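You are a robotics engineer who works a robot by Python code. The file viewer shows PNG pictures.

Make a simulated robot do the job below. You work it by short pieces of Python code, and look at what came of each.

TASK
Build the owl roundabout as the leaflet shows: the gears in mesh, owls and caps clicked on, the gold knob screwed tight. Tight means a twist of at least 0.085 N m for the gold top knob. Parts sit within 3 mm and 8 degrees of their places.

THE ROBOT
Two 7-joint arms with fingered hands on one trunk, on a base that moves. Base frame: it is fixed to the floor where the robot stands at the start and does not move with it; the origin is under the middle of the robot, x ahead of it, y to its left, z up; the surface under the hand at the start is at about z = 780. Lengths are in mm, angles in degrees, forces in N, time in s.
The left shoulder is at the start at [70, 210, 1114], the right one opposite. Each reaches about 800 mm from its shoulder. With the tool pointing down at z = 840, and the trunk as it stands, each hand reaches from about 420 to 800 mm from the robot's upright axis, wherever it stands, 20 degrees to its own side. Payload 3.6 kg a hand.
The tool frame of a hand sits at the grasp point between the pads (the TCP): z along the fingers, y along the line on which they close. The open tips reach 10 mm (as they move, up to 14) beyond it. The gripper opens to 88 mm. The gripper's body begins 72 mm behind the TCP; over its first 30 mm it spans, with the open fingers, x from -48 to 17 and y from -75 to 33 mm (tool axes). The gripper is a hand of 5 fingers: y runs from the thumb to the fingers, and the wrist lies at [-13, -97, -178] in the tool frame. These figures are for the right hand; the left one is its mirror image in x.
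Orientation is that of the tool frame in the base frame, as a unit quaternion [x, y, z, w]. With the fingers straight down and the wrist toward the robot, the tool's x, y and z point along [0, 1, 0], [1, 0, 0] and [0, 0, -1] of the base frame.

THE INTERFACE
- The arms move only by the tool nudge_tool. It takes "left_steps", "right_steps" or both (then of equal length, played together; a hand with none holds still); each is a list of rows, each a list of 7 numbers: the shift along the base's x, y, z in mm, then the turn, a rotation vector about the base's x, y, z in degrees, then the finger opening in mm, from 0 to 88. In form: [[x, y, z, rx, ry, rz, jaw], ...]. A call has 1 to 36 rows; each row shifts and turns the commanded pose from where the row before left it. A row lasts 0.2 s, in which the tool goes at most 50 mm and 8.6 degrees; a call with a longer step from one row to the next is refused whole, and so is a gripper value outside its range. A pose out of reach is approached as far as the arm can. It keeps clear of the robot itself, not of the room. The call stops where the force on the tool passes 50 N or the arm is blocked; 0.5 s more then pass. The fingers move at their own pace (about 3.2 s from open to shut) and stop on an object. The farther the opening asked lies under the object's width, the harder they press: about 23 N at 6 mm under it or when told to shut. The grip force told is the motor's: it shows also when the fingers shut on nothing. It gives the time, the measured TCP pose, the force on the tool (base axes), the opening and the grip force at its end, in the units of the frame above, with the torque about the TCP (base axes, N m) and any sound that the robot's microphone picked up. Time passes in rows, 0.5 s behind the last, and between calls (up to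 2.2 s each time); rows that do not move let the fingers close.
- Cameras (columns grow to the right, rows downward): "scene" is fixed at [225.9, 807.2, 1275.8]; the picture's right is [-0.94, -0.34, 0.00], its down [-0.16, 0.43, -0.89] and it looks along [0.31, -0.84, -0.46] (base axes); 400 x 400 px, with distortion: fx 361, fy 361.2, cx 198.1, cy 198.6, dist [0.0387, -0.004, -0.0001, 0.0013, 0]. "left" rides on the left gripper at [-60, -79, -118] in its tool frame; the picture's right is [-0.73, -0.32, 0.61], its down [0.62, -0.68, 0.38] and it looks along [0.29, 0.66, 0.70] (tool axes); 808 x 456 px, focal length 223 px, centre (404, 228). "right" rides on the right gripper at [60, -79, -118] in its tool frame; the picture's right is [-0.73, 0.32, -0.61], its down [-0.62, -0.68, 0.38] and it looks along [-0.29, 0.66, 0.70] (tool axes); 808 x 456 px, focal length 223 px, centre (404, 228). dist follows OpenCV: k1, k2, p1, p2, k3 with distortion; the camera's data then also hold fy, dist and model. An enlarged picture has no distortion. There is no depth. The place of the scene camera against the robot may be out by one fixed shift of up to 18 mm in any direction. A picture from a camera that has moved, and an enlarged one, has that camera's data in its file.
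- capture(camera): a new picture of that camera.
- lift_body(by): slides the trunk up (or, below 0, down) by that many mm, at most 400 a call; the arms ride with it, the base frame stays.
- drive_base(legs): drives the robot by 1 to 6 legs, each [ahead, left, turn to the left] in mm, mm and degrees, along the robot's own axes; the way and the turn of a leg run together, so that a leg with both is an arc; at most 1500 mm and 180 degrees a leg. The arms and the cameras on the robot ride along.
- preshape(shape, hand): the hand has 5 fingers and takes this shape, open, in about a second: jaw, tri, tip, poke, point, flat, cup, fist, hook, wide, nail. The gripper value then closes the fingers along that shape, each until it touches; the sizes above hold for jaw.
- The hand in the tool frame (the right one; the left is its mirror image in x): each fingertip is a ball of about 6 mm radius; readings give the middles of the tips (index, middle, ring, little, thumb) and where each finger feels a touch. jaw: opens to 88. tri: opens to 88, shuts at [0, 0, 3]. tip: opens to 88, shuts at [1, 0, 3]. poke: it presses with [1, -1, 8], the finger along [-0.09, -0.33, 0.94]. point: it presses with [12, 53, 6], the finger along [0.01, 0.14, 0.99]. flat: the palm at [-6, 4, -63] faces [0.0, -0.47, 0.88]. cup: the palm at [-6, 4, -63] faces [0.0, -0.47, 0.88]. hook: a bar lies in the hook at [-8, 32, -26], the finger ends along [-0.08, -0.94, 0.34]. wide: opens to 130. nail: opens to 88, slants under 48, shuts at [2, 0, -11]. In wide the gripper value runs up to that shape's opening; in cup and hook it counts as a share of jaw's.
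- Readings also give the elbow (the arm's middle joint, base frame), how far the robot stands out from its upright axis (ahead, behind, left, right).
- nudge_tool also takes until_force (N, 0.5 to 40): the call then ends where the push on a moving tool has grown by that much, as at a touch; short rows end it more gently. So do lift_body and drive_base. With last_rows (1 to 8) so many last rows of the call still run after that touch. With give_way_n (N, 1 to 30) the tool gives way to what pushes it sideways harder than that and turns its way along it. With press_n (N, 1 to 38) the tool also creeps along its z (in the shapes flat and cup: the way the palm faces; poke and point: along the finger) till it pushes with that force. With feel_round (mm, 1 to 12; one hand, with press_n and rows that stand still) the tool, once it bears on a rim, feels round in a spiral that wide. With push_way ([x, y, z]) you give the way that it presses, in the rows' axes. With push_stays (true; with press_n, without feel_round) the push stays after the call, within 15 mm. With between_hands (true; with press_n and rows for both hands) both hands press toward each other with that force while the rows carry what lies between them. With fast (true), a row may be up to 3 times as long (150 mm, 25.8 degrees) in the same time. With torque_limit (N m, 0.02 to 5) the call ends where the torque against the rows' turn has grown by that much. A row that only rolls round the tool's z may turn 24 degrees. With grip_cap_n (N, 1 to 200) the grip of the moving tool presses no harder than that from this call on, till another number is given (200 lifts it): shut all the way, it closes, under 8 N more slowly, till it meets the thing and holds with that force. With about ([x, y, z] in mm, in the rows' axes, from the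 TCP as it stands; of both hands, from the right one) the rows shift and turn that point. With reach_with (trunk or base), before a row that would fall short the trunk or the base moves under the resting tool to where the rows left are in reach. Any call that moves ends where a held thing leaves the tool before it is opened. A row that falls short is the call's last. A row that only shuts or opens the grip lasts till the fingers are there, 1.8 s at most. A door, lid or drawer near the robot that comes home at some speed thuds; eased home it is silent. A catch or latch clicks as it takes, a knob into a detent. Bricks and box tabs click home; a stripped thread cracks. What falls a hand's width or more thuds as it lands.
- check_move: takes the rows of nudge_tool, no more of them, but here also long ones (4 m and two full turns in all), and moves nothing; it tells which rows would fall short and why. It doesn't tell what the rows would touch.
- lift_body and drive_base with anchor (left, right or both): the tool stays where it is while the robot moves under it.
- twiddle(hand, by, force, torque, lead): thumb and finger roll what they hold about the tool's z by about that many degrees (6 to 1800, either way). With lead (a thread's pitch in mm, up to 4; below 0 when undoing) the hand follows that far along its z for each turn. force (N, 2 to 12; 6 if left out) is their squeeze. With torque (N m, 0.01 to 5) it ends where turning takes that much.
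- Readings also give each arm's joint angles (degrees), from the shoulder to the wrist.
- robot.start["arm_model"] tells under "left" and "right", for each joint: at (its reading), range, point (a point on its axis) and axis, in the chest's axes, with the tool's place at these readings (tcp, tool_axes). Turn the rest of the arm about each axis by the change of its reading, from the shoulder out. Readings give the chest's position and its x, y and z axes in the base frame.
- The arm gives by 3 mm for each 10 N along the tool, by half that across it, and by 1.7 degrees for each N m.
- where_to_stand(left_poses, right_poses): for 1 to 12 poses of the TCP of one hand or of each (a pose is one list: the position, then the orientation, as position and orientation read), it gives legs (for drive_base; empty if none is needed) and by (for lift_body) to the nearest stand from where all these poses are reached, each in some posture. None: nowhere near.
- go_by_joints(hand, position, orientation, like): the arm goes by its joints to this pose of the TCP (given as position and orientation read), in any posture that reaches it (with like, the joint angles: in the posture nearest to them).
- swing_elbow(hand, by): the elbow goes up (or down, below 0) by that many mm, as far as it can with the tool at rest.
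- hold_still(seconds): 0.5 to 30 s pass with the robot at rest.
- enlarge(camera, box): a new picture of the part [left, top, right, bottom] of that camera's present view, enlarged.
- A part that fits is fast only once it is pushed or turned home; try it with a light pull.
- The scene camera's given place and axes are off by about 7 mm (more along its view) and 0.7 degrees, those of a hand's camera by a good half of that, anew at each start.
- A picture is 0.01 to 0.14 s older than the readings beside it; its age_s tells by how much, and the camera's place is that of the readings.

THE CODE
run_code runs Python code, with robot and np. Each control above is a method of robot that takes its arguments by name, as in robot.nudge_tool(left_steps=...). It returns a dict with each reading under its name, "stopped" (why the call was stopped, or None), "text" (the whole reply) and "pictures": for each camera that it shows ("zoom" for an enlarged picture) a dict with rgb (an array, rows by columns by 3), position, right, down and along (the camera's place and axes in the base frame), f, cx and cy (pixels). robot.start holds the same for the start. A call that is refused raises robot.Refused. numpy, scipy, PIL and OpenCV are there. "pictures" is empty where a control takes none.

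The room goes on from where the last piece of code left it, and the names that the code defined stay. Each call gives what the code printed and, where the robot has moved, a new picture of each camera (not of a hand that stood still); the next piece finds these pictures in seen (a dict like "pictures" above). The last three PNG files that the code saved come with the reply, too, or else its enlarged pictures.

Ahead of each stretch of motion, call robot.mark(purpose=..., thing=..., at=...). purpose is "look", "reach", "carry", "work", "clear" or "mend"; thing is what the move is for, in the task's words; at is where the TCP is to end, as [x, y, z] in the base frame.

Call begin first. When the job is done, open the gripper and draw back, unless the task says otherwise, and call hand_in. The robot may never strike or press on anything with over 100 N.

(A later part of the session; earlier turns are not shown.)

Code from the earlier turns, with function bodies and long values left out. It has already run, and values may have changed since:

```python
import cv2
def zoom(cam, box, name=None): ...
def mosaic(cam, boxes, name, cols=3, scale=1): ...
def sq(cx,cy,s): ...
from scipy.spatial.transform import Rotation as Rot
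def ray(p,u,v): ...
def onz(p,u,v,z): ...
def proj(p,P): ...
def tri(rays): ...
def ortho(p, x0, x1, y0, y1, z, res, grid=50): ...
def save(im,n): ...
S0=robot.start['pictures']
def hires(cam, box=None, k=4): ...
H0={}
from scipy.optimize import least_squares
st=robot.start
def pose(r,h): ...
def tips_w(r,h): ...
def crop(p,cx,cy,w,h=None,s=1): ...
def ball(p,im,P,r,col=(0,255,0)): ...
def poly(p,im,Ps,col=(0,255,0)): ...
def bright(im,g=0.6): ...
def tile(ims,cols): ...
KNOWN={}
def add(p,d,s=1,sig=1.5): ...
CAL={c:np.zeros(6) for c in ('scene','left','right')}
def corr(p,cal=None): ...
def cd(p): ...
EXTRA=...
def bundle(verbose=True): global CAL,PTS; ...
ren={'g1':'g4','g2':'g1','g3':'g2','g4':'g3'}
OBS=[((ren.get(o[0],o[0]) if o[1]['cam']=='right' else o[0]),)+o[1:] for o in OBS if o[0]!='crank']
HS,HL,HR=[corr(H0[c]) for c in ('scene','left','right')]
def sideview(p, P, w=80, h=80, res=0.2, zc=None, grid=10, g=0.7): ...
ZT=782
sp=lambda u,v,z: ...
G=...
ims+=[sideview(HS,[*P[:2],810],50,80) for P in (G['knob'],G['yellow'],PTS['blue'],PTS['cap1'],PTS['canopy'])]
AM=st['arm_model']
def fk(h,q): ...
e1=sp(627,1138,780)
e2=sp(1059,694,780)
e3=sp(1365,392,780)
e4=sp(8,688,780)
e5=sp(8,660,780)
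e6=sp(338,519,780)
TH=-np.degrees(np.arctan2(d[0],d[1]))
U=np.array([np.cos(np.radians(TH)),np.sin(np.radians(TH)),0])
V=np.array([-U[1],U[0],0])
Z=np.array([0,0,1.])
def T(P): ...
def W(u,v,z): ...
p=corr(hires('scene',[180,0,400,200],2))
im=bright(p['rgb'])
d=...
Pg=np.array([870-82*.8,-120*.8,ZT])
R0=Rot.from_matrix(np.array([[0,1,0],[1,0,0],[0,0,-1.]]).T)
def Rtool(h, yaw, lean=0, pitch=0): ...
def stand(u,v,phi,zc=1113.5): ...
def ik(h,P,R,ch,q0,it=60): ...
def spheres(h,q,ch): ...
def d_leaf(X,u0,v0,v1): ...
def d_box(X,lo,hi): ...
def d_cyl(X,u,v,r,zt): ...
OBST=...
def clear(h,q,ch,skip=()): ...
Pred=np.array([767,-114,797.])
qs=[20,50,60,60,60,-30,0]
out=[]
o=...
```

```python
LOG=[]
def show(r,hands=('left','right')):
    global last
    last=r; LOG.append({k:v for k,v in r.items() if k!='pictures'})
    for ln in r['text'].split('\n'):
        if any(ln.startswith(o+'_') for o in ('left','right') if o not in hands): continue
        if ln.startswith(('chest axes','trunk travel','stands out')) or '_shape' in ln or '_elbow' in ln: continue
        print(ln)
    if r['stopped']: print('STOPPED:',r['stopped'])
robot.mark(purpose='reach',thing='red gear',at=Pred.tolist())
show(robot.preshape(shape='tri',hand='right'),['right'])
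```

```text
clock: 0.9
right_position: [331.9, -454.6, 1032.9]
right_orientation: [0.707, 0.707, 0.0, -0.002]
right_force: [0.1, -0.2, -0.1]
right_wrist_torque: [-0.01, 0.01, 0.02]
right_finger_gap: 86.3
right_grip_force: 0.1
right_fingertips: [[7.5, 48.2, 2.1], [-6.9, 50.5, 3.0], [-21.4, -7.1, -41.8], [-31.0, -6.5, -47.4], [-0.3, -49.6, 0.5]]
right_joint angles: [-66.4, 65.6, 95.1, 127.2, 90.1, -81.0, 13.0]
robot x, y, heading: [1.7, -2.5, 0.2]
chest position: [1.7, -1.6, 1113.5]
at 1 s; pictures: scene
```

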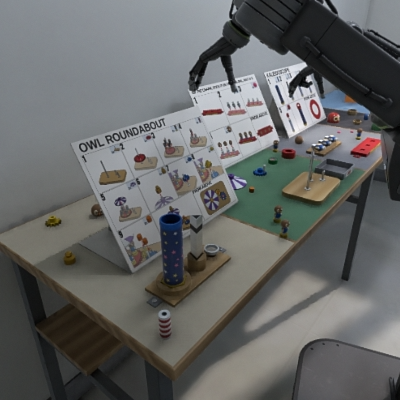

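```python
from scipy.interpolate import PchipInterpolator, CubicSpline
def chest(r=None):
    r=r or last; return np.array(r['chest position'],float),Rot.from_matrix(np.array(r['chest axes']).T)
def where(r=None):
    r=r or last; x,y,hd=r['robot x, y, heading']; return (*T([x,y,0])[:2].round(1),round(hd-TH,1))
def leg(frm,to):
    th=np.radians(to[2]-frm[2]); a=np.radians(frm[2]); d=np.array(to[:2],float)-frm[:2]
    d=np.array([[np.cos(a),np.sin(a)],[-np.sin(a),np.cos(a)]])@d
    if abs(th)>1e-3: d=np.linalg.solve(np.array([[np.sin(th),np.cos(th)-1],[1-np.cos(th),np.sin(th)]])/th,d)
    return [float(d[0]),float(d[1]),float(np.degrees(th))]
def drive(*tos,**kw):
    f=where(); legs=[]
    for t in tos: legs.append(leg(f,t)); f=t
    print('legs',np.round(legs,1).tolist()); r=robot.drive_base(legs=legs,**kw); brief(r); return r
def ypl(h,R):
    s=1 if h=='right' else -1
    y,p,l=(R*R0.inv()).as_euler('ZYX',degrees=True); return np.array([y-TH,s*l,p])
def brief(r,hands=('left','right')):
    global last
    last=r; LOG.append({k:v for k,v in r.items() if k!='pictures'})
    print('t',r['clock'],'stand',[float(x) for x in where(r)],'chest z',r['chest position'][2],'STOPPED: '+str(r['stopped']) if r['stopped'] else '')
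    for h in hands:
        p,R=pose(r,h)
        print(' ',h,'uvz',T(p).round(1),'yaw/lean/pitch',ypl(h,R).round(1),'F',T(r[h+'_force']).round(1),'M',T(r[h+'_wrist_torque']).round(2),'gap',r[h+'_finger_gap'],'grip',r[h+'_grip_force'])
        print('    q',np.round(r[h+'_joint angles']).astype(int).tolist(),'tips',[r[h+'_fingertips'][i] for i in (0,1,4)],clear(h,r[h+'_joint angles'],chest(r)))
    std=('clock','chest','trunk travel','stands out','robot x')+tuple(f'{h}_{k}:' for h in ('left','right') for k in ('position','orientation','force','wrist_torque','finger_gap','grip_force','shape','fingertips','joint angles','elbow'))
    for ln in r['text'].split('\n'):
        if ln and not ln.startswith(std): print('   >',ln)
def path(h,wps,step=40,rstep=7.5,jaw0=None,n=None,start=None,ease=2):
    # wps: list of (position in base frame, Rot, jaw)
    p0,Rs=start or pose(last,h)
    P=[p0]+[np.array(w[0],float) for w in wps]; Rr=[Rs]+[w[1] for w in wps]; J=[JAW[h] if jaw0 is None else jaw0]+[w[2] for w in wps]
    rv=np.array([(R*Rs.inv()).as_rotvec() for R in Rr])
    seg=[max(np.linalg.norm(P[i+1]-P[i])/step,np.degrees((Rr[i+1]*Rr[i].inv()).magnitude())/rstep,0.05) for i in range(len(wps))]
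    s=np.r_[0,np.cumsum(seg)]; fp=PchipInterpolator(s,np.array(P)); fr=PchipInterpolator(s,rv)
    N=n or max(1,int(np.ceil(s[-1])))
    while True:
        w=np.ones(N)
        for k in range(N): w[k]=min(1,(k+1)/(ease+1),(N-k)/(ease+1))
        ss=np.r_[0,np.cumsum(w)]/w.sum()*s[-1]
        PP=fp(ss); RR=[Rot.from_rotvec(x)*Rs for x in fr(ss)]
        rows=[[*(PP[k+1]-PP[k]),*np.degrees((RR[k+1]*RR[k].inv()).as_rotvec()),J[min(len(wps),int(np.searchsorted(s,ss[k]+1e-6)))]] for k in range(N)]
        a=np.array(rows)
        if n or (np.linalg.norm(a[:,:3],axis=1).max()<=min(49,step*1.15) and np.linalg.norm(a[:,3:6],axis=1).max()<=8.4): break
        N+=1
    return a.tolist()
def sim(h,rows,skip=(),ch=None,q=None,start=None):
    ch=ch or chest(); q=last[h+'_joint angles'] if q is None else q; p,R=start or pose(last,h); out=[]
    for r in rows:
        p=p+r[:3]; R=Rot.from_rotvec(np.radians(r[3:6]))*R
        q,e=ik(h,p,R,ch,q); out.append((clear(h,q,ch,skip),round(e)))
    k=min(range(len(out)),key=lambda i:out[i][0][0])
    print('sim',len(rows),'rows; min clear',out[k][0],'row',k,'max err',max(o[1] for o in out),'q end',q.round(0).tolist())
    return q
def chk(h,rows):
    r=robot.check_move(**{h+'_steps':rows}); print('check:',r['text'][:600]); return r
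def go(h,rows,**kw):
    r=robot.nudge_tool(**{h+'_steps':rows},**kw); JAW[h]=rows[-1][6]; brief(r,[h]); return r
def go2(L,Rr,**kw):
    n=max(len(L),len(Rr)); L=L+[[0]*6+[L[-1][6]]]*(n-len(L)); Rr=Rr+[[0]*6+[Rr[-1][6]]]*(n-len(Rr))
    r=robot.nudge_tool(left_steps=L,right_steps=Rr,**kw); JAW['left']=L[-1][6]; JAW['right']=Rr[-1][6]; brief(r); return r
JAW={'left':88,'right':88}
def drive_clear(*tos):
    f=np.array(where()); zc=last['chest position'][2]
    for t in tos:
        t=np.array(t,float)
        for h in ('left','right'):
            best=None
            for s in np.linspace(0,1,25):
                ch=stand(*(f*(1-s)+t*s),zc); q=last[h+'_joint angles']; c=clear(h,q,ch)
                p,Rm,_,_=fk(h,q); X=T(ch[0]+ch[1].apply(p+np.array(last[h+'_fingertips'])@Rm.T))
                c2=min((round(float(fn(X).min()-8)),k,'tips') for k,fn in OBST.items())
                c=min(c,c2,key=lambda c:c[0]); best=c if best is None or c[0]<best[0] else best
            print('drive clear',h,best,'tcp ends',T(ch[0]+ch[1].apply(p)).round(0))
        f=t
drive_clear((15,-40,50))
robot.mark(purpose='reach',thing='red gear',at=Pred.tolist())
drive((15,-40,50))
```

```text
drive clear left (82, 'owlleaf', 'tips') tcp ends [ 393.  316. 1117.]
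drive clear right (57, 'owlleaf', 'tips') tcp ends [ 571.  -78. 1036.]
legs [[-11.1, -39.1, 31.8]]
t 2.9 stand [14.8, -36.6, 50.0] chest z 1112.6 
  left uvz [ 394.7  320.9 1113.8] yaw/lean/pitch [50.3 -0.1  0.1] F [-0.2  0.3 -0.4] M [-0.02 -0.01  0.02] gap 87.7 grip 0.0
    q [124, 8, -99, 87, 88, -81, 79] tips [[-5.2, 48.7, 1.5], [8.6, 49.4, 3.1], [0.2, -50.8, 1.1]] (207, 'tube', 22)
  right uvz [ 573.4  -71.9 1032.1] yaw/lean/pitch [50.4  0.   0. ] F [-0.8  0.6  0.6] M [ 0.04  0.   -0.01] gap 86.3 grip 0.0
    q [-66, 66, 95, 127, 90, -81, 13] tips [[7.5, 48.2, 2.1], [-6.9, 50.5, 3.0], [-0.3, -49.6, 0.5]] (77, 'owlleaf', 22)
at 3 s; pictures: scene, right, left
```

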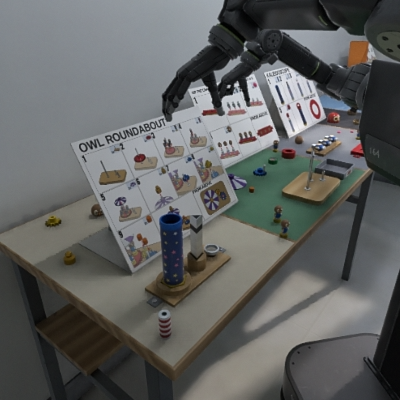

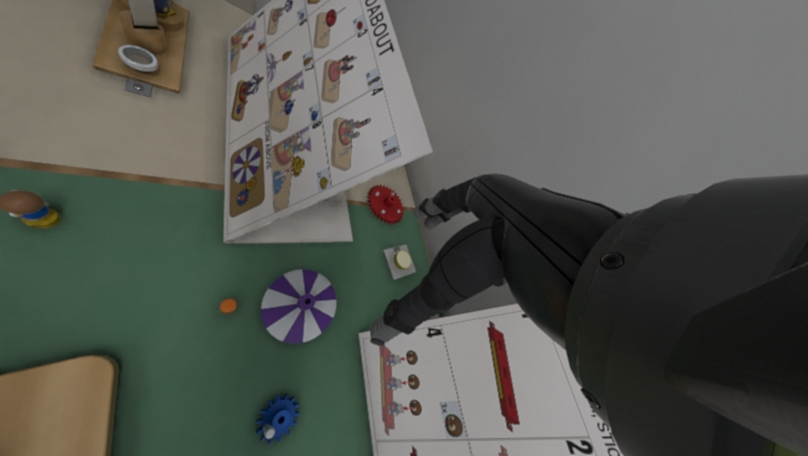

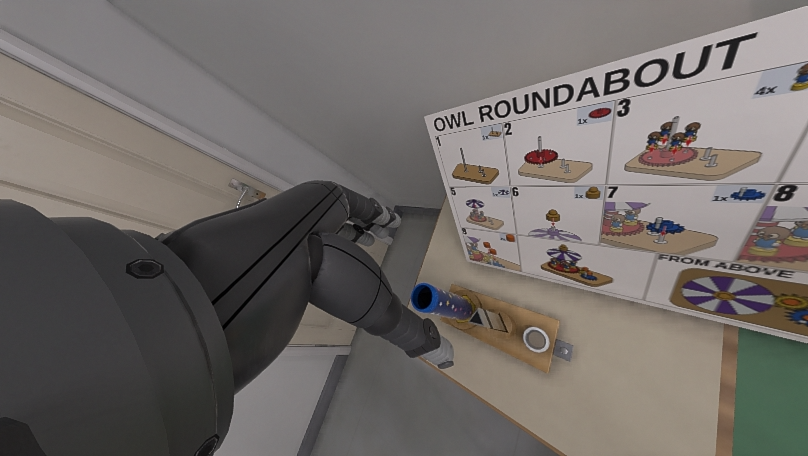

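```python
H1L=hires('left',[280,0,808,456],4); H1R=hires('right',[0,0,470,456],4)
a=crop(H1L,(577-280)*4,263*4,340,220,2.0)['rgb']; b=crop(H1L,(690-280)*4,148*4,600,330,680/600)['rgb']
save(tile([a,b],2),'a.png')
save(cv2.resize(H1L['rgb'],None,fx=.5,fy=.5,interpolation=cv2.INTER_AREA),'b.png')
save(cv2.resize(H1R['rgb'],None,fx=.5,fy=.5,interpolation=cv2.INTER_AREA),'c.png')
for h,H in (('left',H1L),('right',H1R)):
    p,R=pose(last,h); print(h,R.inv().apply(H['position']-p),[R.inv().apply(H[k]).round(4).tolist() for k in ('right','down','along')])
```

```text
left [ -59.8   -79.85 -118.43] [[-0.7251, -0.3239, 0.6077], [0.6242, -0.682, 0.3811], [0.291, 0.6557, 0.6967]]
right [  58.99  -78.52 -118.5 ] [[-0.7291, 0.3208, -0.6046], [-0.6201, -0.6834, 0.3852], [-0.2896, 0.6557, 0.6972]]
at 3 s; pictures: a.png, b.png, c.png
```

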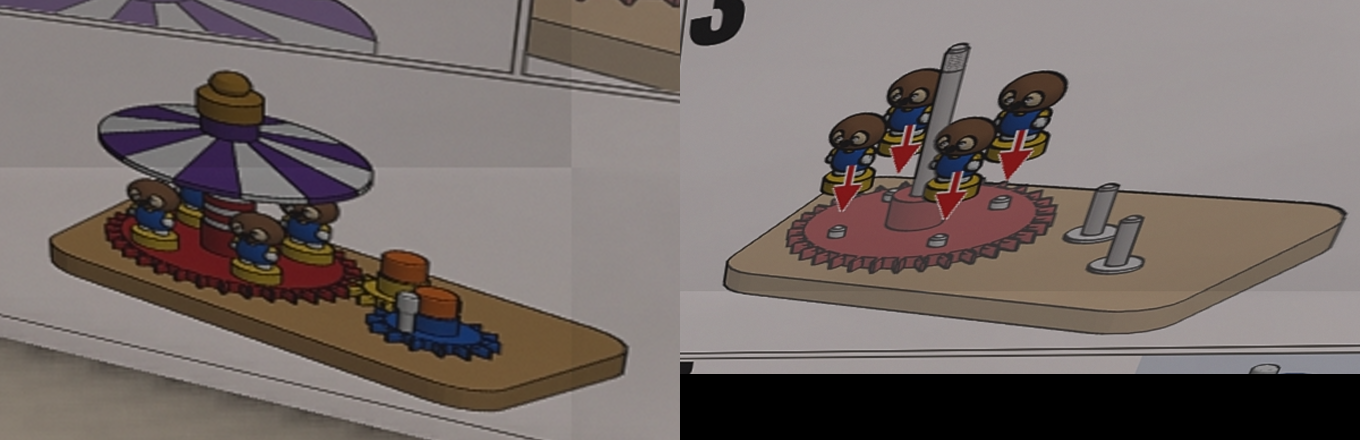

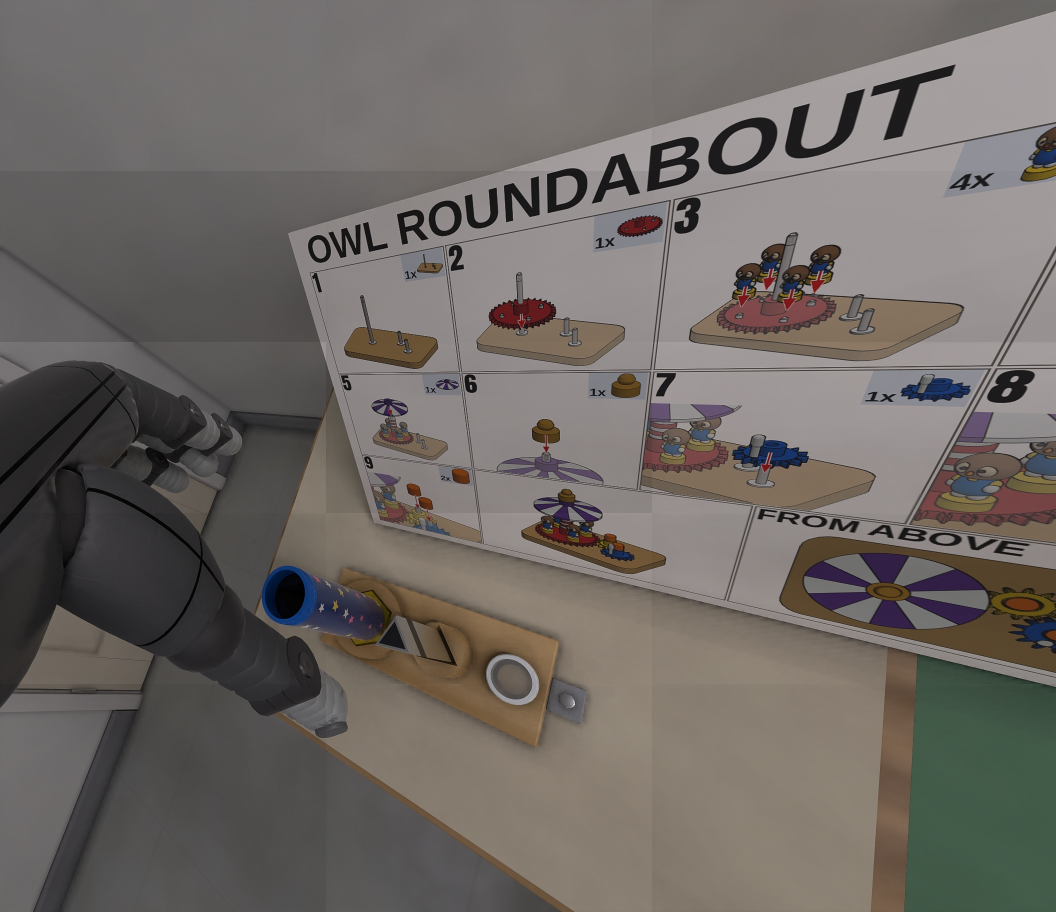

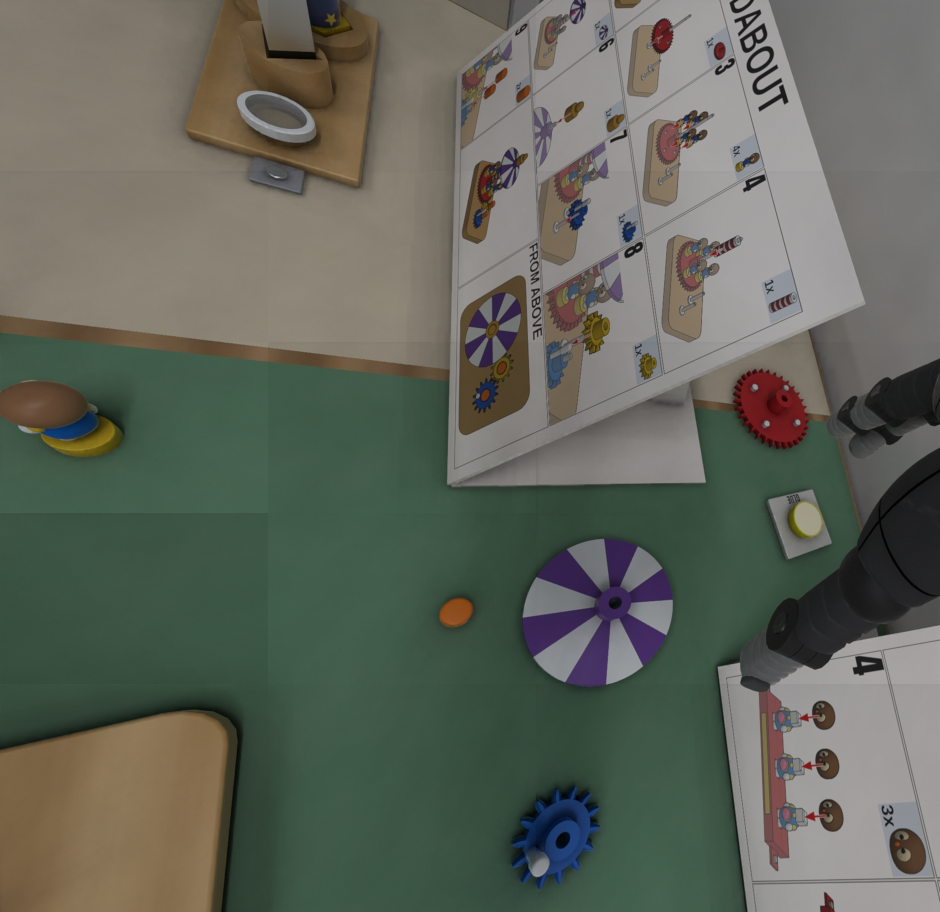

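```python
add(H1L,dict(lens=(512,679),screw=(567,702),tube=(286,597),oBL=(374,523),oTL=(289,233)),0.5,1.2)
add(H0['scene'],dict(oTL=(256,337)),0.6,1.5)
add(H1R,dict(lens=(276,112),screw=(277,172),oBR=(449,484),oTR=(864,302),foot=(705,482),oBL=(457,74),canopy=(615,602),cap1=(455,612),blue=(563,840),dBL=(718,666),glue=(807,519),g4=(769,497),g1=(816,490),g2=(831,545),g3=(788,558),red=(786,399)),0.5,1.2)
uv=proj(HR,Pg); add(H0['right'],dict(red=uv),1,2)
VIEW={}
def vkey(p): return (p['cam'],)+tuple(np.round(cd(p)['position'],2))
def corr(p,cal=None,view=None):
    if p.get('corrected'): p=dict(p,**p['raw'])
    c=(cal or CAL)[p['cam']]+(VIEW if view is None else view).get(vkey(p),0)
    A=np.stack([p['right'],p['down'],p['along']],1)
    q=dict(p); q['raw']={k:p[k] for k in ('position','right','down','along')}
    q['position']=p['position']+A@c[:3]
    B=A@Rot.from_rotvec(np.radians(c[3:])).as_matrix()
    q['right'],q['down'],q['along']=B.T; q['corrected']=True
    return q
def bundle(showpts=()):
    global CAL,PTS,VIEW
    names=sorted({o[0] for o in OBS}); cams=['scene','left','right']; vk=sorted({vkey(o[1]) for o in OBS if o[1]['cam']!='scene'})
    x0=[CAL[c] for c in cams]+[VIEW.get(k,np.zeros(6)) for k in vk]; n0=18+6*len(vk)
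    for n in names: x0.append(KNOWN[n][0] if n in KNOWN else tri([ray(corr(o[1]),o[2],o[3]) for o in OBS if o[0]==n])[0])
    x0=np.concatenate(x0); groups={}
    for i,o in enumerate(OBS): groups.setdefault((vkey(o[1]),o[1]['f'],o[1]['cx'],o[1]['cy']),[]).append(i)
    UV=np.array([o[2:5] for o in OBS],float)
    def un(x): return {c:x[6*i:6*i+6] for i,c in enumerate(cams)},{n:x[n0+3*i:n0+3+3*i] for i,n in enumerate(names)},{k:x[18+6*i:24+6*i] for i,k in enumerate(vk)}
    def res(x):
        cal,P,vw=un(x); r0=np.zeros((len(OBS),2))
        for idx in groups.values():
            r0[idx]=(proj(corr(OBS[idx[0]][1],cal,vw),np.array([P[OBS[i][0]] for i in idx]))-UV[idx,:2])/UV[idx,2:]
        r=[r0.ravel()]
        for n,(Q,s) in KNOWN.items():
            if n in P: r.append((P[n]-Q)/s)
        for e in EXTRA: r.append(e(P))
        for k in vk: r.append(vw[k]/[.5,.5,.5,.1,.1,.1])
        r.append(cal['scene']/[12,12,15,.7,.7,.7]); r.append(cal['left']/[5,5,7,.5,.5,.5]); r.append(cal['right']/[5,5,7,.5,.5,.5])
        return np.concatenate(r)
    s=least_squares(res,x0,loss='soft_l1',f_scale=2)
    CAL,PTS,VIEW=un(s.x)
    for c in cams: print(c,CAL[c])
    print('view rms',np.sqrt(np.mean(np.array(list(VIEW.values()))**2,0)))
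    r=res(s.x)[:2*len(OBS)].reshape(-1,2)
    print('rms',np.sqrt((r**2).mean()).round(2),[(o[0],o[1]['cam'],e.round(1).tolist()) for o,e in zip(OBS,r) if np.abs(e).max()>2])
    print({n:T(PTS[n]).round(1).tolist() for n in showpts})
bundle(['red','canopy','cap1','blue','shaft_t','shaft_w','pinb_t','oBR','oTR','oTL','tube'])
c=corr(H1L)
print('left wall',T(onz(c,45*2,910*2,0)),T(onz(c,135*2,712*2,0)),'corner',T(onz(c,248*2,427*2,0)),'back wall',T(onz(c,312*2,433*2,0)))
Pr=PTS['red']
rows=path('right',[(W(690,0,1000),Rtool('right',45,18),60),(W(*T(Pr)[:2],860),Rtool('right',40,26),48)])
sim('right',rows); chk('right',rows)
```

```text
scene [ 0.05 -8.46 -3.65 -0.3  -0.97 -0.03]
left [-0.11 -4.29  1.45 -0.3   0.    0.13]
right [-5.14  5.21 -9.17 -0.39 -0.52 -0.04]
view rms [0.14 0.23 0.02 0.02 0.04 0.02]
rms 0.59 [('screw', 'scene', [-2.4, -0.1]), ('g1', 'right', [-2.0, -0.6])]
{'red': [759.0, 119.2, 812.3], 'canopy': [565.9, -67.5, 810.8], 'cap1': [478.1, -56.0, 792.8], 'blue': [530.9, -194.3, 798.3], 'shaft_t': [337.3, -146.2, 919.5], 'shaft_w': [337.3, -146.2, 799.6], 'pinb_t': [328.8, -238.1, 829.6], 'oBR': [472.4, 29.6, 784.6], 'oTR': [621.9, 29.2, 1045.3], 'oTL': [618.5, 449.7, 1045.0], 'tube': [371.6, 420.2, 942.4]}
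left wall [-990.58 1581.01    0.  ] [-294.98 1516.5     0.  ] corner [ 849.4  1497.54    0.  ] back wall [ 854.71 1177.27    0.  ]
sim 11 rows; min clear (35, 'wall', 22) row 9 max err 11 q end [-66.0, 120.0, 28.0, 67.0, 164.0, -26.0, -23.0]
check: every row is in reach
right fingertips at the last pose, as now bent (base frame): [[801.0, -97.0, 863.0], [806.0, -108.0, 856.0], [767.0, -161.0, 894.0], [771.0, -171.0, 895.0], [712.0, -140.0, 861.0]]
at 3 s; pictures: scene
```

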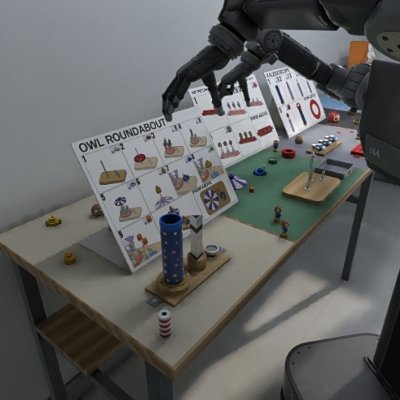

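```python
robot.mark(purpose='reach',thing='red gear',at=W(759,119,800).tolist())
rows=path('right',[(W(690,0,1000),Rtool('right',45,18),60),(W(*T(Pr)[:2],845),Rtool('right',40,26),48)])
r=go('right',rows)
```

```text
t 7.3 stand [14.7, -36.5, 50.0] chest z 1112.9 
  right uvz [761.7 121.1 848.4] yaw/lean/pitch [40.1 26.  -0.2] F [0.9 0.1 0.1] M [ 0.03  0.01 -0.03] gap 48.9 grip 0.1
    q [38, 54, -18, 62, 79, -61, 1] tips [[6.8, 29.6, 3.7], [-7.4, 29.7, 3.4], [0.0, -29.6, 2.3]] (34, 'wall', 22)
   > right joints allow a turn about the tool's z of: [90.0, -30.0]
at 7 s; pictures: scene, right
```

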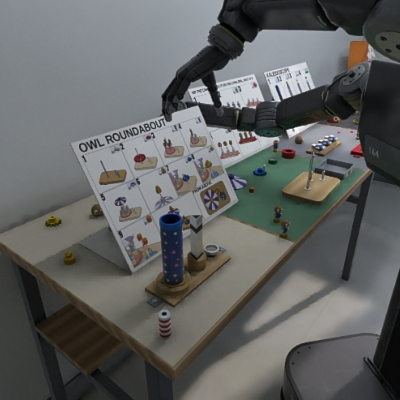

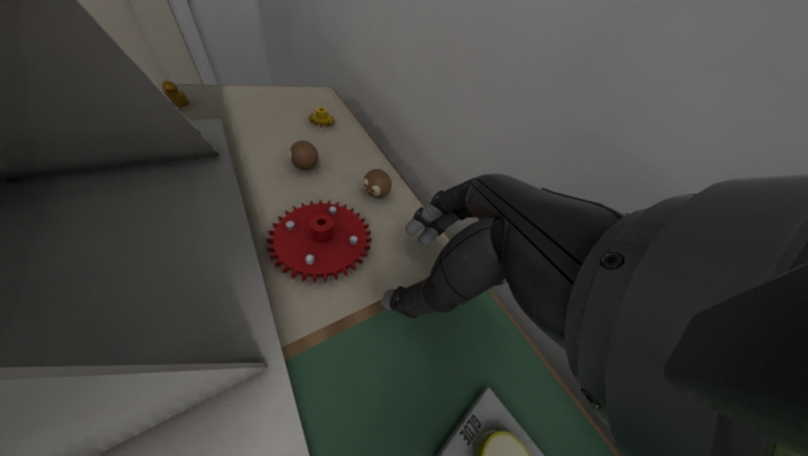

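```python
def look(cam,P,size=100,px=500,up=None):
    # virtual straight-on view of point P, 'size' mm wide, built from enlarged pictures
    if cam=='scene': b=dict(cd(H0['scene']),f=361.,cx=198.1,cy=198.6,dist=S0['scene']['dist']); Wd,Hd=400,400
    else:
        b=dict(robot.capture(camera=cam)['pictures'][cam],cam=cam); Wd,Hd=808,456
    c=corr(b); P=np.array(P,float); d=P-c['position']; D=np.linalg.norm(d); d/=D
    up=Z if up is None else np.array(up,float)
    rt=np.cross(d,up); rt/=np.linalg.norm(rt); dn=np.cross(d,rt)
    uv=proj(c,np.array([P+size/2*(i*rt+j*dn) for i in(-1,0,1) for j in(-1,0,1)]))
    lo=np.clip(uv.min(0),0,[Wd-8,Hd-8]); hi=np.clip(uv.max(0),lo+8,[Wd,Hd])
    z=corr(dict(zoom(cam,[float(lo[0]),float(lo[1]),float(hi[0]),float(hi[1])]),cam=cam))
    v=dict(position=z['position'],right=rt,down=dn,along=d,f=px*D/size,cx=px/2,cy=px/2,cam=cam,src=z)
    g=np.arange(px)-px/2; X,Y=np.meshgrid(g,g)
    m=proj(z,z['position']+100*(d+X[...,None]/v['f']*rt+Y[...,None]/v['f']*dn)).astype(np.float32)
    v['rgb']=cv2.remap(z['rgb'],m[...,0],m[...,1],cv2.INTER_CUBIC)
    return v
def addv(v,d,sig=1.5):
    for n,uv in d.items():
        o,dd=ray(v,*uv); add(v['src'],{n:proj(v['src'],o+100*dd)},1,max(sig*v['src']['f']/v['f'],v['src']['f']/900))
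def circ(p,im,C,r,col=(0,255,0),ax=Z):
    a=np.cross(ax,[1,0.01,0]);a/=np.linalg.norm(a);b=np.cross(ax,a);t=np.linspace(0,2*np.pi,60)
    poly(p,im,np.array(C)+r*(np.outer(np.cos(t),a)+np.outer(np.sin(t),b)),col)
def wtips(v,h,g=0.7):
    im=bright(v['rgb'],g)
    for P in tips_w(last,h)[[0,1,4]]: ball(v,im,P,6)
    return im
v1=look('right',Pr-[0,0,15],130,600); v2=look('right',pose(last,'right')[0],100,600)
v3=look('right',G['yellow'],80,300); v4=look('right',G['knob']+[0,0,15],80,300)
im=bright(v1['rgb'],.7); circ(v1,im,Pr,4.5)
save(tile([im,wtips(v2,'right'),np.vstack([bright(v3['rgb']),bright(v4['rgb'])])],3)[:,:1500],'a.png')
```

```text
at 7 s; pictures: a.png
```

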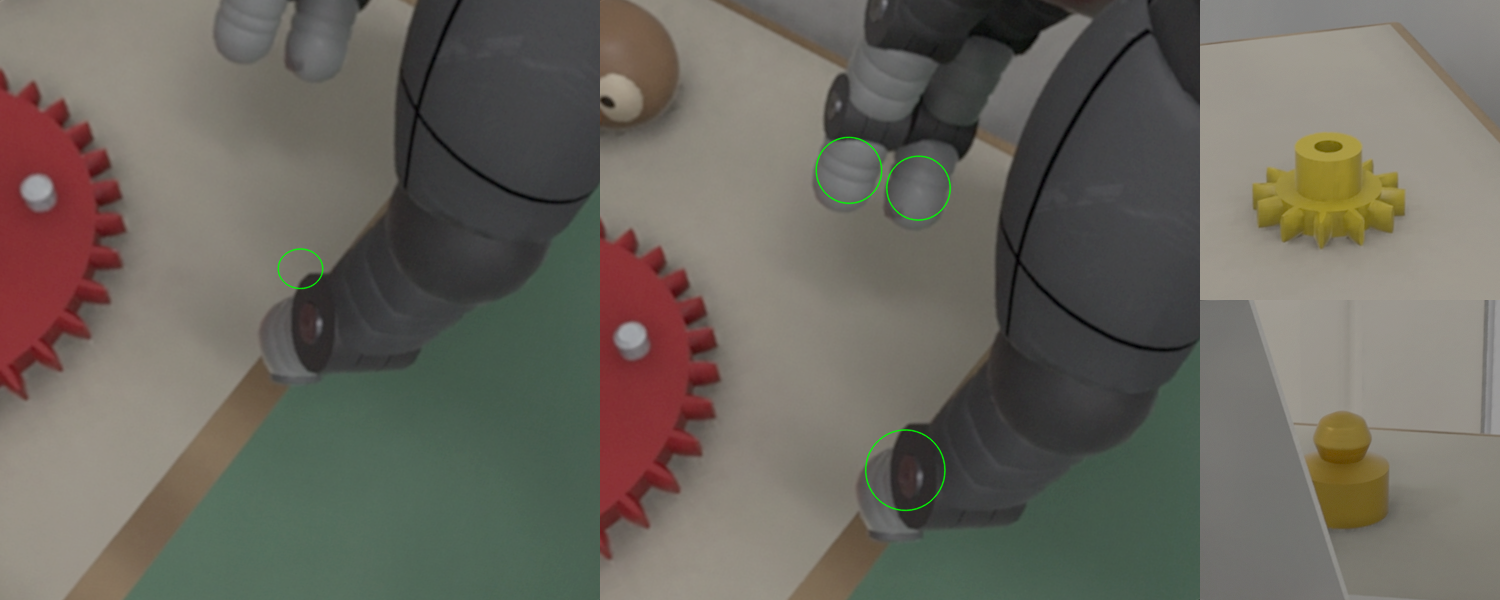

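```python
def orthoT(p,u0,u1,v0,v1,z,res,grid=50,g=0.8):
    us=np.arange(u1,u0,-res); vs=np.arange(v1,v0,-res)
    A,B=np.meshgrid(us,vs,indexing='ij')
    uv=proj(p,A[...,None]*U+B[...,None]*V+z*Z).astype(np.float32)
    im=bright(cv2.remap(p['rgb'],uv[...,0],uv[...,1],cv2.INTER_CUBIC),g)
    if grid:
        ov=im.copy()
        for x in np.arange(np.ceil(u0/grid)*grid,u1,grid):
            r=int(round((u1-x)/res)); cv2.line(ov,(0,r),(im.shape[1],r),(255,255,0),1)
            for I in (im,ov): cv2.putText(I,'%g'%x,(2,r-2),0,0.4,(255,255,0),1)
        for y in np.arange(np.ceil(v0/grid)*grid,v1,grid):
            c=int(round((v1-y)/res)); cv2.line(ov,(c,0),(c,im.shape[0]),(255,255,0),1)
            for I in (im,ov): cv2.putText(I,'%g'%y,(c+2,10),0,0.4,(255,255,0),1)
        im=cv2.addWeighted(im,0.75,ov,0.25,0)
    return im
H2R=hires('right',[200,60,604,456],2)
save(tile([orthoT(corr(H),600,880,-60,400,786,1) for H in (H0['right'],H1R,H2R)],3),'a.png')
print(last['text'])
c=corr(H2R); Pn=onz(c,(321-200)*2,(221-60)*2,806); print(T(Pn))
v1=look('right',Pn-[0,0,15],130,600); save(bright(v1['rgb']),'b.png')
```

```text
clock: 7.3
left_position: [475.1, 183.0, 1113.5]
left_orientation: [0.483, 0.876, -0.001, -0.002]
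left_force: [-0.1, -0.1, 0.5]
left_wrist_torque: [0.0, -0.02, -0.01]
left_finger_gap: 87.7
left_grip_force: 0.0
left_shape: jaw
left_fingertips: [[-5.2, 48.7, 1.5], [8.6, 49.4, 3.1], [23.0, 49.4, -0.1], [36.4, 48.0, -16.0], [0.2, -50.8, 1.1]]
left_joint angles: [124.2, 8.4, -98.6, 87.5, 87.6, -81.0, 79.4]
left_elbow: [152.7, 323.9, 1281.8]
right_position: [761.8, -120.5, 848.4]
right_orientation: [0.544, 0.808, 0.127, -0.186]
right_force: [0.9, -0.2, 0.1]
right_wrist_torque: [0.03, 0.0, -0.03]
right_finger_gap: 48.9
right_grip_force: 0.1
right_shape: tri
right_fingertips: [[6.8, 29.6, 3.7], [-7.4, 29.7, 3.4], [-20.9, -5.1, -46.0], [-30.2, -5.8, -52.1], [0.0, -29.6, 2.3]]
right_joint angles: [38.2, 54.2, -17.8, 62.1, 79.2, -60.8, 0.8]
right_elbow: [418.6, -313.0, 984.3]
right joints allow a turn about the tool's z of: [90.0, -30.0]
trunk travel left (down, up): [-649.0, 291.0]
robot x, y, heading: [2.7, -39.3, 32.0]
stands out: [654.0, 267.0, 285.0, 598.0]
chest position: [4.0, -41.3, 1112.9]
chest axes: [[0.8461, 0.5331, -0.0029], [-0.5331, 0.8461, 0.0018], [0.0034, 0.0, 1.0]]
[722.41 209.76 806.  ]
at 7 s; pictures: a.png, b.png
```

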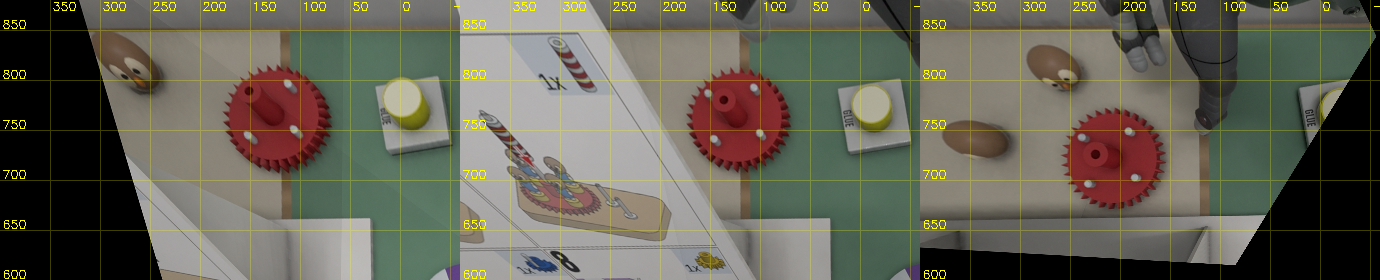

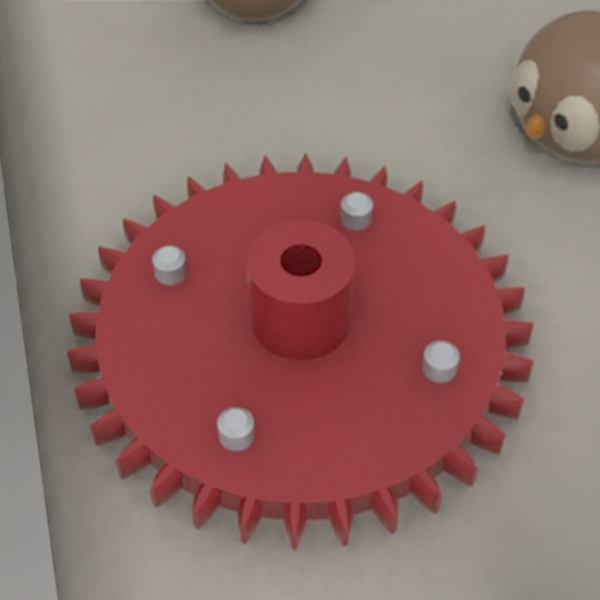

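```python
def onv(p,u,v,vv):
    o,d=ray(p,u,v); return o+d*(vv-o@V)/(d@V)
f=lambda u,v:((u-200)*2,(v-60)*2)
b1=T(onz(c,*f(266,365),784)); b2=T(onz(c,*f(218,155),784)); print('prop',b1,b2,T(onv(c,*f(0,372),b1[1])),T(onv(c,*f(75,0),b2[1])))
def d_prop(X):
    a=np.array([-70,0,200.]);L=np.linalg.norm(a);a/=L
    t=np.clip((X-[657,0,785])@a,0,L); C=np.array([657,0,785])+t[:,None]*a; C[:,1]=np.clip(X[:,1],110,370); return np.linalg.norm(X-C,axis=1)-3
Pred=W(722,209,798); qs=last['right_joint angles']; out=[]
for u in (15,40,70):
  for v in (-180,-130,-80,-37):
    for phi in (50,58,66):
      for yaw in (45,55,65):
        ch=stand(u,v,phi)
        q,e=ik('right',Pred,Rtool('right',yaw,26),ch,qs)
        if e<1: out.append((clear('right',q,ch,['table','prop']),round((d_prop(spheres('right',q,ch)[:,:3])-spheres('right',q,ch)[:,3]).min()),u,v,phi,yaw,q.round(0).tolist()))
out.sort(key=lambda o:-o[0][0])
for o in out[:22]: print(o)
p=corr(dict(zoom('scene',[250,0,400,230]),cam='scene')); im=bright(p['rgb']); cc,Rc=chest()
for z in (0,-200,-280):
    poly(p,im,cc+Rc.apply(np.array([[130,140,z],[130,-140,z],[0,-140,z],[0,140,z],[130,140,z]])))
save(im,'a.png')
```

```text
prop [652.94 114.4  784.  ] [647.74 365.29 784.  ] [619.16 114.4  896.97] [610.6  365.29 913.37]
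((45, 'owlleaf', 13), 40, 70, -130, 66, 55, [28.0, 54.0, -16.0, 66.0, 80.0, -54.0, 2.0])
((44, 'owlleaf', 13), 40, 70, -80, 66, 55, [15.0, 61.0, -10.0, 74.0, 87.0, -51.0, 1.0])
((44, 'owlleaf', 12), 51, 70, -80, 66, 65, [22.0, 58.0, -11.0, 66.0, 92.0, -60.0, -15.0])
((43, 'owlleaf', 12), 51, 70, -130, 66, 65, [34.0, 51.0, -17.0, 57.0, 86.0, -61.0, -15.0])
((42, 'owlleaf', 13), 40, 70, -180, 66, 55, [39.0, 47.0, -21.0, 56.0, 75.0, -55.0, -0.0])
((41, 'owlleaf', 13), 40, 70, -80, 58, 55, [32.0, 50.0, -20.0, 68.0, 79.0, -57.0, -0.0])
((40, 'owlleaf', 12), 51, 70, -37, 66, 65, [9.0, 64.0, -4.0, 71.0, 99.0, -57.0, -17.0])
((39, 'owlleaf', 13), 40, 70, -130, 58, 55, [42.0, 43.0, -24.0, 58.0, 74.0, -57.0, -1.0])
((39, 'owlleaf', 14), 30, 70, -130, 66, 45, [23.0, 57.0, -17.0, 74.0, 71.0, -48.0, 21.0])
((39, 'owlleaf', 12), 51, 70, -80, 58, 65, [38.0, 47.0, -21.0, 59.0, 84.0, -64.0, -16.0])
((39, 'owlleaf', 13), 40, 70, -37, 58, 55, [23.0, 56.0, -15.0, 74.0, 83.0, -55.0, -1.0])
((39, 'owlleaf', 13), 40, 70, -37, 66, 55, [0.0, 66.0, -1.0, 79.0, 94.0, -48.0, -2.0])
((38, 'owlleaf', 14), 30, 70, -180, 66, 45, [35.0, 49.0, -22.0, 64.0, 66.0, -50.0, 19.0])
((38, 'owlleaf', 12), 51, 70, -37, 58, 65, [29.0, 53.0, -16.0, 65.0, 89.0, -63.0, -16.0])
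((37, 'owlleaf', 14), 30, 70, -80, 66, 45, [9.0, 64.0, -10.0, 81.0, 78.0, -44.0, 20.0])
((36, 'owlleaf', 14), 30, 70, -130, 58, 45, [38.0, 45.0, -25.0, 67.0, 65.0, -52.0, 17.0])
((36, 'owlleaf', 14), 30, 70, -80, 58, 45, [28.0, 52.0, -21.0, 76.0, 70.0, -51.0, 18.0])
((35, 'owlleaf', 12), 51, 70, -180, 66, 65, [46.0, 44.0, -21.0, 44.0, 81.0, -62.0, -18.0])
((35, 'owlleaf', 13), 40, 70, -37, 50, 55, [37.0, 44.0, -24.0, 67.0, 77.0, -59.0, -3.0])
((34, 'owlleaf', 12), 51, 70, -130, 58, 65, [48.0, 40.0, -24.0, 47.0, 80.0, -63.0, -18.0])
((34, 'owlleaf', 13), 40, 70, -80, 50, 55, [44.0, 38.0, -27.0, 59.0, 74.0, -59.0, -4.0])
((34, 'owlleaf', 14), 30, 70, -37, 58, 45, [18.0, 58.0, -16.0, 81.0, 75.0, -49.0, 17.0])
at 7 s; pictures: a.png
```

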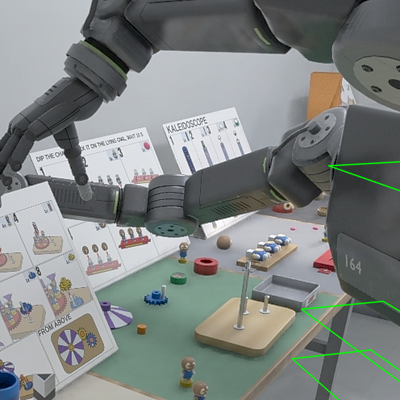

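```python
OBST['prop']=d_prop; OBST['wall']=lambda X:860-X[:,0]
addv(v1,dict(red2=(300.5,260),pg1=(356,203),pg2=(169,257),pg3=(236,420),pg4=(441,353)))
addv(v3,dict(yellow=(128,146)),1); add(H0['scene'],dict(yellow=(191,600)),0.6,1.0)
addv(v4,dict(knobball=(142,139)),1.5); add(H0['scene'],dict(knobball=proj(HS,[*G['knob'][:2],801.5])),1,3)
addv(v2,{'right0_2':(245,176),'right1_2':(315,195)},2); Tt=tips_w(last,'right'); KNOWN['right0_2']=(Tt[0],0.5); KNOWN['right1_2']=(Tt[1],0.5)
drive_clear((55,-70,58))
robot.mark(purpose='mend',thing='red gear',at=Pred.tolist())
drive((55,-70,58))
v1=look('right',Pn-[0,0,15],130,600); im=wtips(v1,'right'); circ(v1,im,Pn,4.5); save(im,'a.png')
```

```text
drive clear left (164, 'tube', 'tips') tcp ends [ 379.  334. 1116.]
drive clear right (16, 'wall', 22) tcp ends [769. 187. 853.]
legs [[-3.4, -52.3, 8.0]]
t 9.0 stand [52.9, -71.3, 57.8] chest z 1113.6 
  left uvz [ 384.1  336.4 1114.8] yaw/lean/pitch [58.  -0.1  0.2] F [ 0.4  0.4 -0.8] M [0.02 0.01 0.01] gap 87.7 grip 0.1
    q [124, 8, -99, 88, 88, -81, 80] tips [[-5.2, 48.7, 1.5], [8.6, 49.4, 3.1], [0.2, -50.8, 1.1]] (204, 'tube', 22)
  right uvz [770.4 187.1 849.5] yaw/lean/pitch [47.9 26.2 -0.1] F [-0.4  0.4  0.9] M [-0.02 -0.02  0.02] gap 48.9 grip 0.1
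    q [38, 54, -18, 62, 79, -61, 1] tips [[6.8, 29.6, 3.7], [-7.4, 29.7, 3.4], [0.0, -29.6, 2.3]] (15, 'wall', 22)
at 9 s; pictures: scene, right, left, a.png
```

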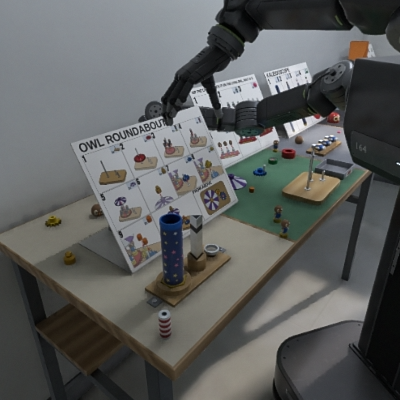

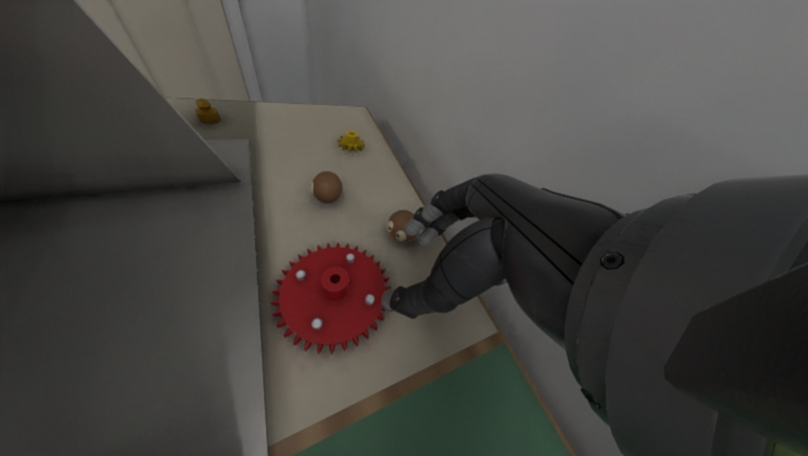

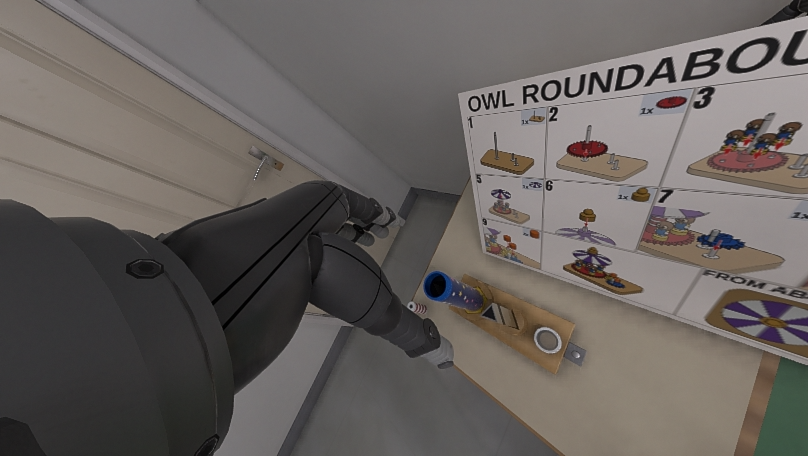

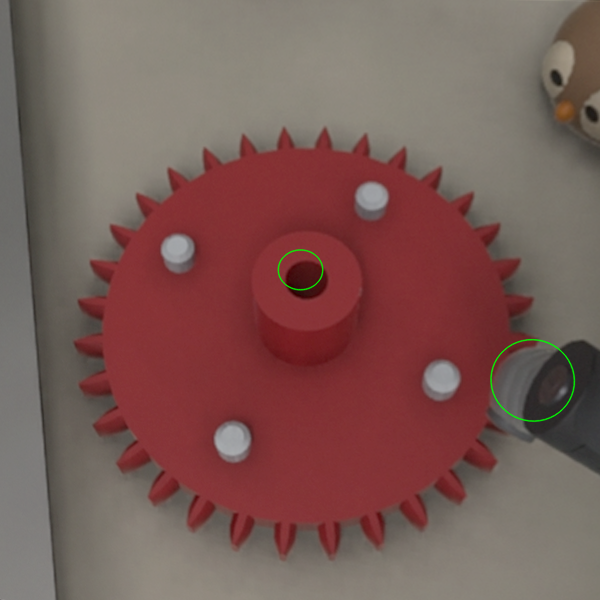

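```python
addv(v1,dict(red2=(306.5,279),pg1=(371,196),pg2=(177,248),pg3=(232.5,437),pg4=(441,375)))
EXTRA.append(lambda P:np.r_[(sum(P['pg%d'%i] for i in (1,2,3,4))/4-P['red2'])[:2]/0.2,[(P['pg%d'%i][2]-P['pg1'][2])/0.2 for i in (2,3,4)],(P['red'][2]-P['red2'][2])/0.2,(P['yellow'][2]-P['blue'][2])/0.5])
bundle(['red','red2','pg1','pg2','pg3','pg4','yellow','knobball','canopy','cap1','blue','shaft_t','shaft_w'])
Pred=PTS['red2']-[0,0,6]
rows=path('right',[(Pred+[0,0,28],Rtool('right',54,26),40),(Pred,Rtool('right',55,26),38)],step=18)
sim('right',rows); print(np.round(rows,1))
```

```text
scene [ 0.02 -8.42 -3.92 -0.3  -0.97 -0.08]
left [-0.34 -4.28  1.53 -0.3   0.05  0.11]
right [-4.96  4.6  -9.19 -0.47 -0.5  -0.07]
view rms [0.26 0.23 0.1  0.02 0.06 0.02]
rms 0.56 [('dBR', 'scene', [0.1, 2.0]), ('screw', 'scene', [-2.4, -0.1]), ('g1', 'right', [-2.1, -0.5])]
{'red': [761.0, 120.8, 810.2], 'red2': [722.7, 205.6, 810.2], 'pg1': [741.7, 230.5, 795.6], 'pg2': [697.7, 224.6, 795.6], 'pg3': [703.7, 180.6, 795.6], 'pg4': [747.6, 186.5, 795.6], 'yellow': [795.2, 435.5, 799.7], 'knobball': [613.7, 506.1, 799.8], 'canopy': [565.9, -67.6, 810.8], 'cap1': [478.2, -56.2, 792.9], 'blue': [530.8, -194.1, 799.5], 'shaft_t': [337.4, -146.2, 919.8], 'shaft_w': [337.4, -146.2, 799.8]}
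sim 6 rows; min clear (23, 'wall', 22) row 0 max err 0 q end [33.0, 51.0, -19.0, 66.0, 81.0, -58.0, -3.0]
[[ -8.1   6.6  -0.4  -0.   -0.    1.1  40. ]
 [-14.3  11.7  -2.7  -0.1  -0.    1.9  40. ]
 [-14.3  11.7  -7.8  -0.1  -0.    2.2  40. ]
 [ -2.9   2.4 -11.6  -0.   -0.    1.3  40. ]
 [  0.    0.  -14.4  -0.    0.    0.5  38. ]
 [  0.    0.   -8.4   0.    0.    0.1  38. ]]
at 9 s; pictures: none, as the robot has not moved
```

```python
def gp(P,R): return np.array(P)-R.apply([0,0,3])
Rg=Rtool('right',54,26); Pred=gp(PTS['red2']-[0,0,9],Rg)
robot.mark(purpose='reach',thing='red gear',at=Pred.tolist())
r=go('right',path('right',[(Pred+[0,0,28],Rtool('right',53,26),34),(Pred,Rg,34)],step=15))
v1=look('right',PTS['red2'],80,500); im=wtips(v1,'right'); circ(v1,im,PTS['red2'],4.5); circ(v1,im,PTS['red2'],11); save(im,'a.png'); print(T(Pred))
```

```text
t 10.9 stand [52.9, -71.3, 57.8] chest z 1113.6 
  right uvz [725.2 203.9 804.9] yaw/lean/pitch [54.1 26.2  0.1] F [-0.3  0.3  0.4] M [ 0.04 -0.01  0.01] gap 34.1 grip 0.0
    q [32, 52, -18, 67, 80, -58, -1] tips [[7.0, 22.7, 3.7], [-6.7, 23.0, 3.0], [-0.4, -23.8, 2.0]] (36, 'owlleaf', 13)
   > right joints allow a turn about the tool's z of: [110.0, -40.0]
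[723.77 204.81 803.89]
at 11 s; pictures: scene, right, a.png
```

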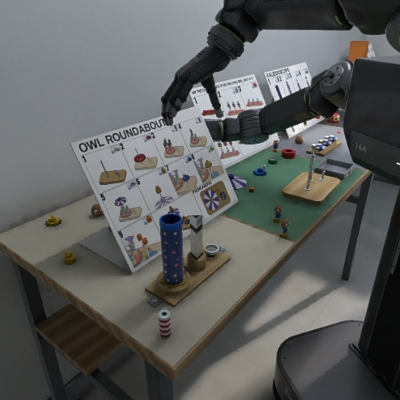

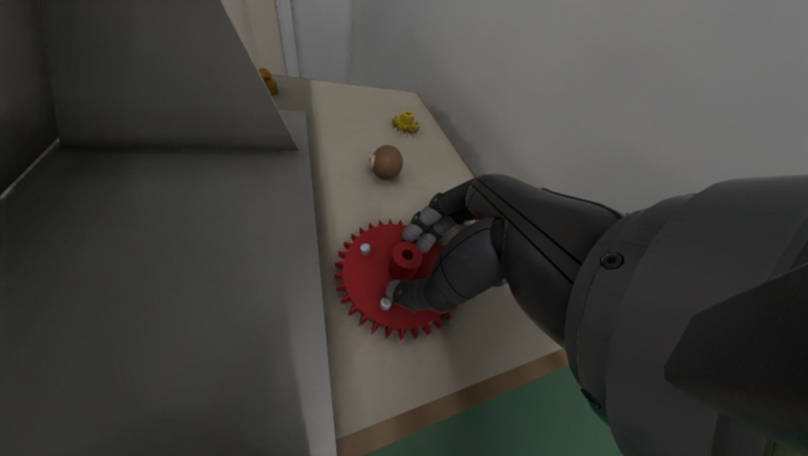

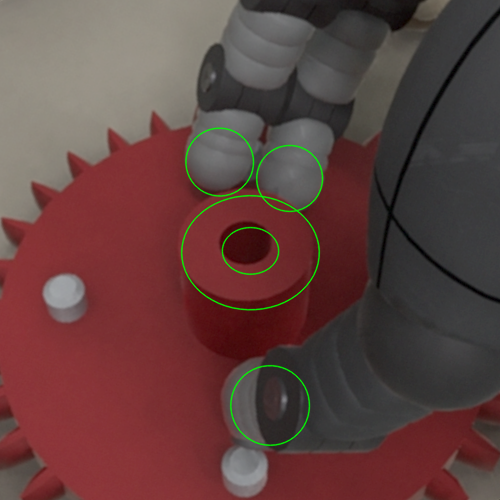

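```python
def row(du=0,dv=0,dz=0,rz=0,jaw=0): return [*W(du,dv,dz),0,0,rz,jaw]
r=go('right',[row(-1.2,1.5,-1,jaw=34),row(jaw=0),row(jaw=0),row(jaw=0)],grip_cap_n=15)
v1=look('right',PTS['red2'],80,500); im1=wtips(v1,'right')
if r['right_finger_gap']>15:
    robot.mark(purpose='carry',thing='red gear',at=W(337,-146,824).tolist())
    r=go('right',[row(1,0,5),row(2,-1,10),row(3,-2,15),row(3,-3,12)])
    v2=look('right',pose(r,'right')[0]-[0,0,10],130,500); save(tile([im1,wtips(v2,'right')],2),'a.png')
```

```text
t 13.2 stand [52.9, -71.3, 57.8] chest z 1113.6 
  right uvz [723.4 205.8 802.3] yaw/lean/pitch [54.  26.1 -0.1] F [ 0.9 -0.2  0.1] M [-0.02 -0.05 -0.04] gap 13.3 grip 14.8
    q [31, 51, -18, 68, 80, -57, -1] tips [[7.4, 12.0, 3.1], [-8.5, 10.6, 2.6], [0.3, -15.2, 1.6]] (35, 'owlleaf', 13)
   > left_mean force: [0.38, 0.01, -0.21]
   > right_mean force: [-0.06, 0.07, 0.28]
   > right_touch: [[6.0, 8.8, 2.9], [-4.4, 7.9, 7.2], -, -, [1.0, -11.0, 3.4]]
   > right joints allow a turn about the tool's z of: [110.0, -40.0]
at 13 s; pictures: scene, right, 184_zoom.png
```

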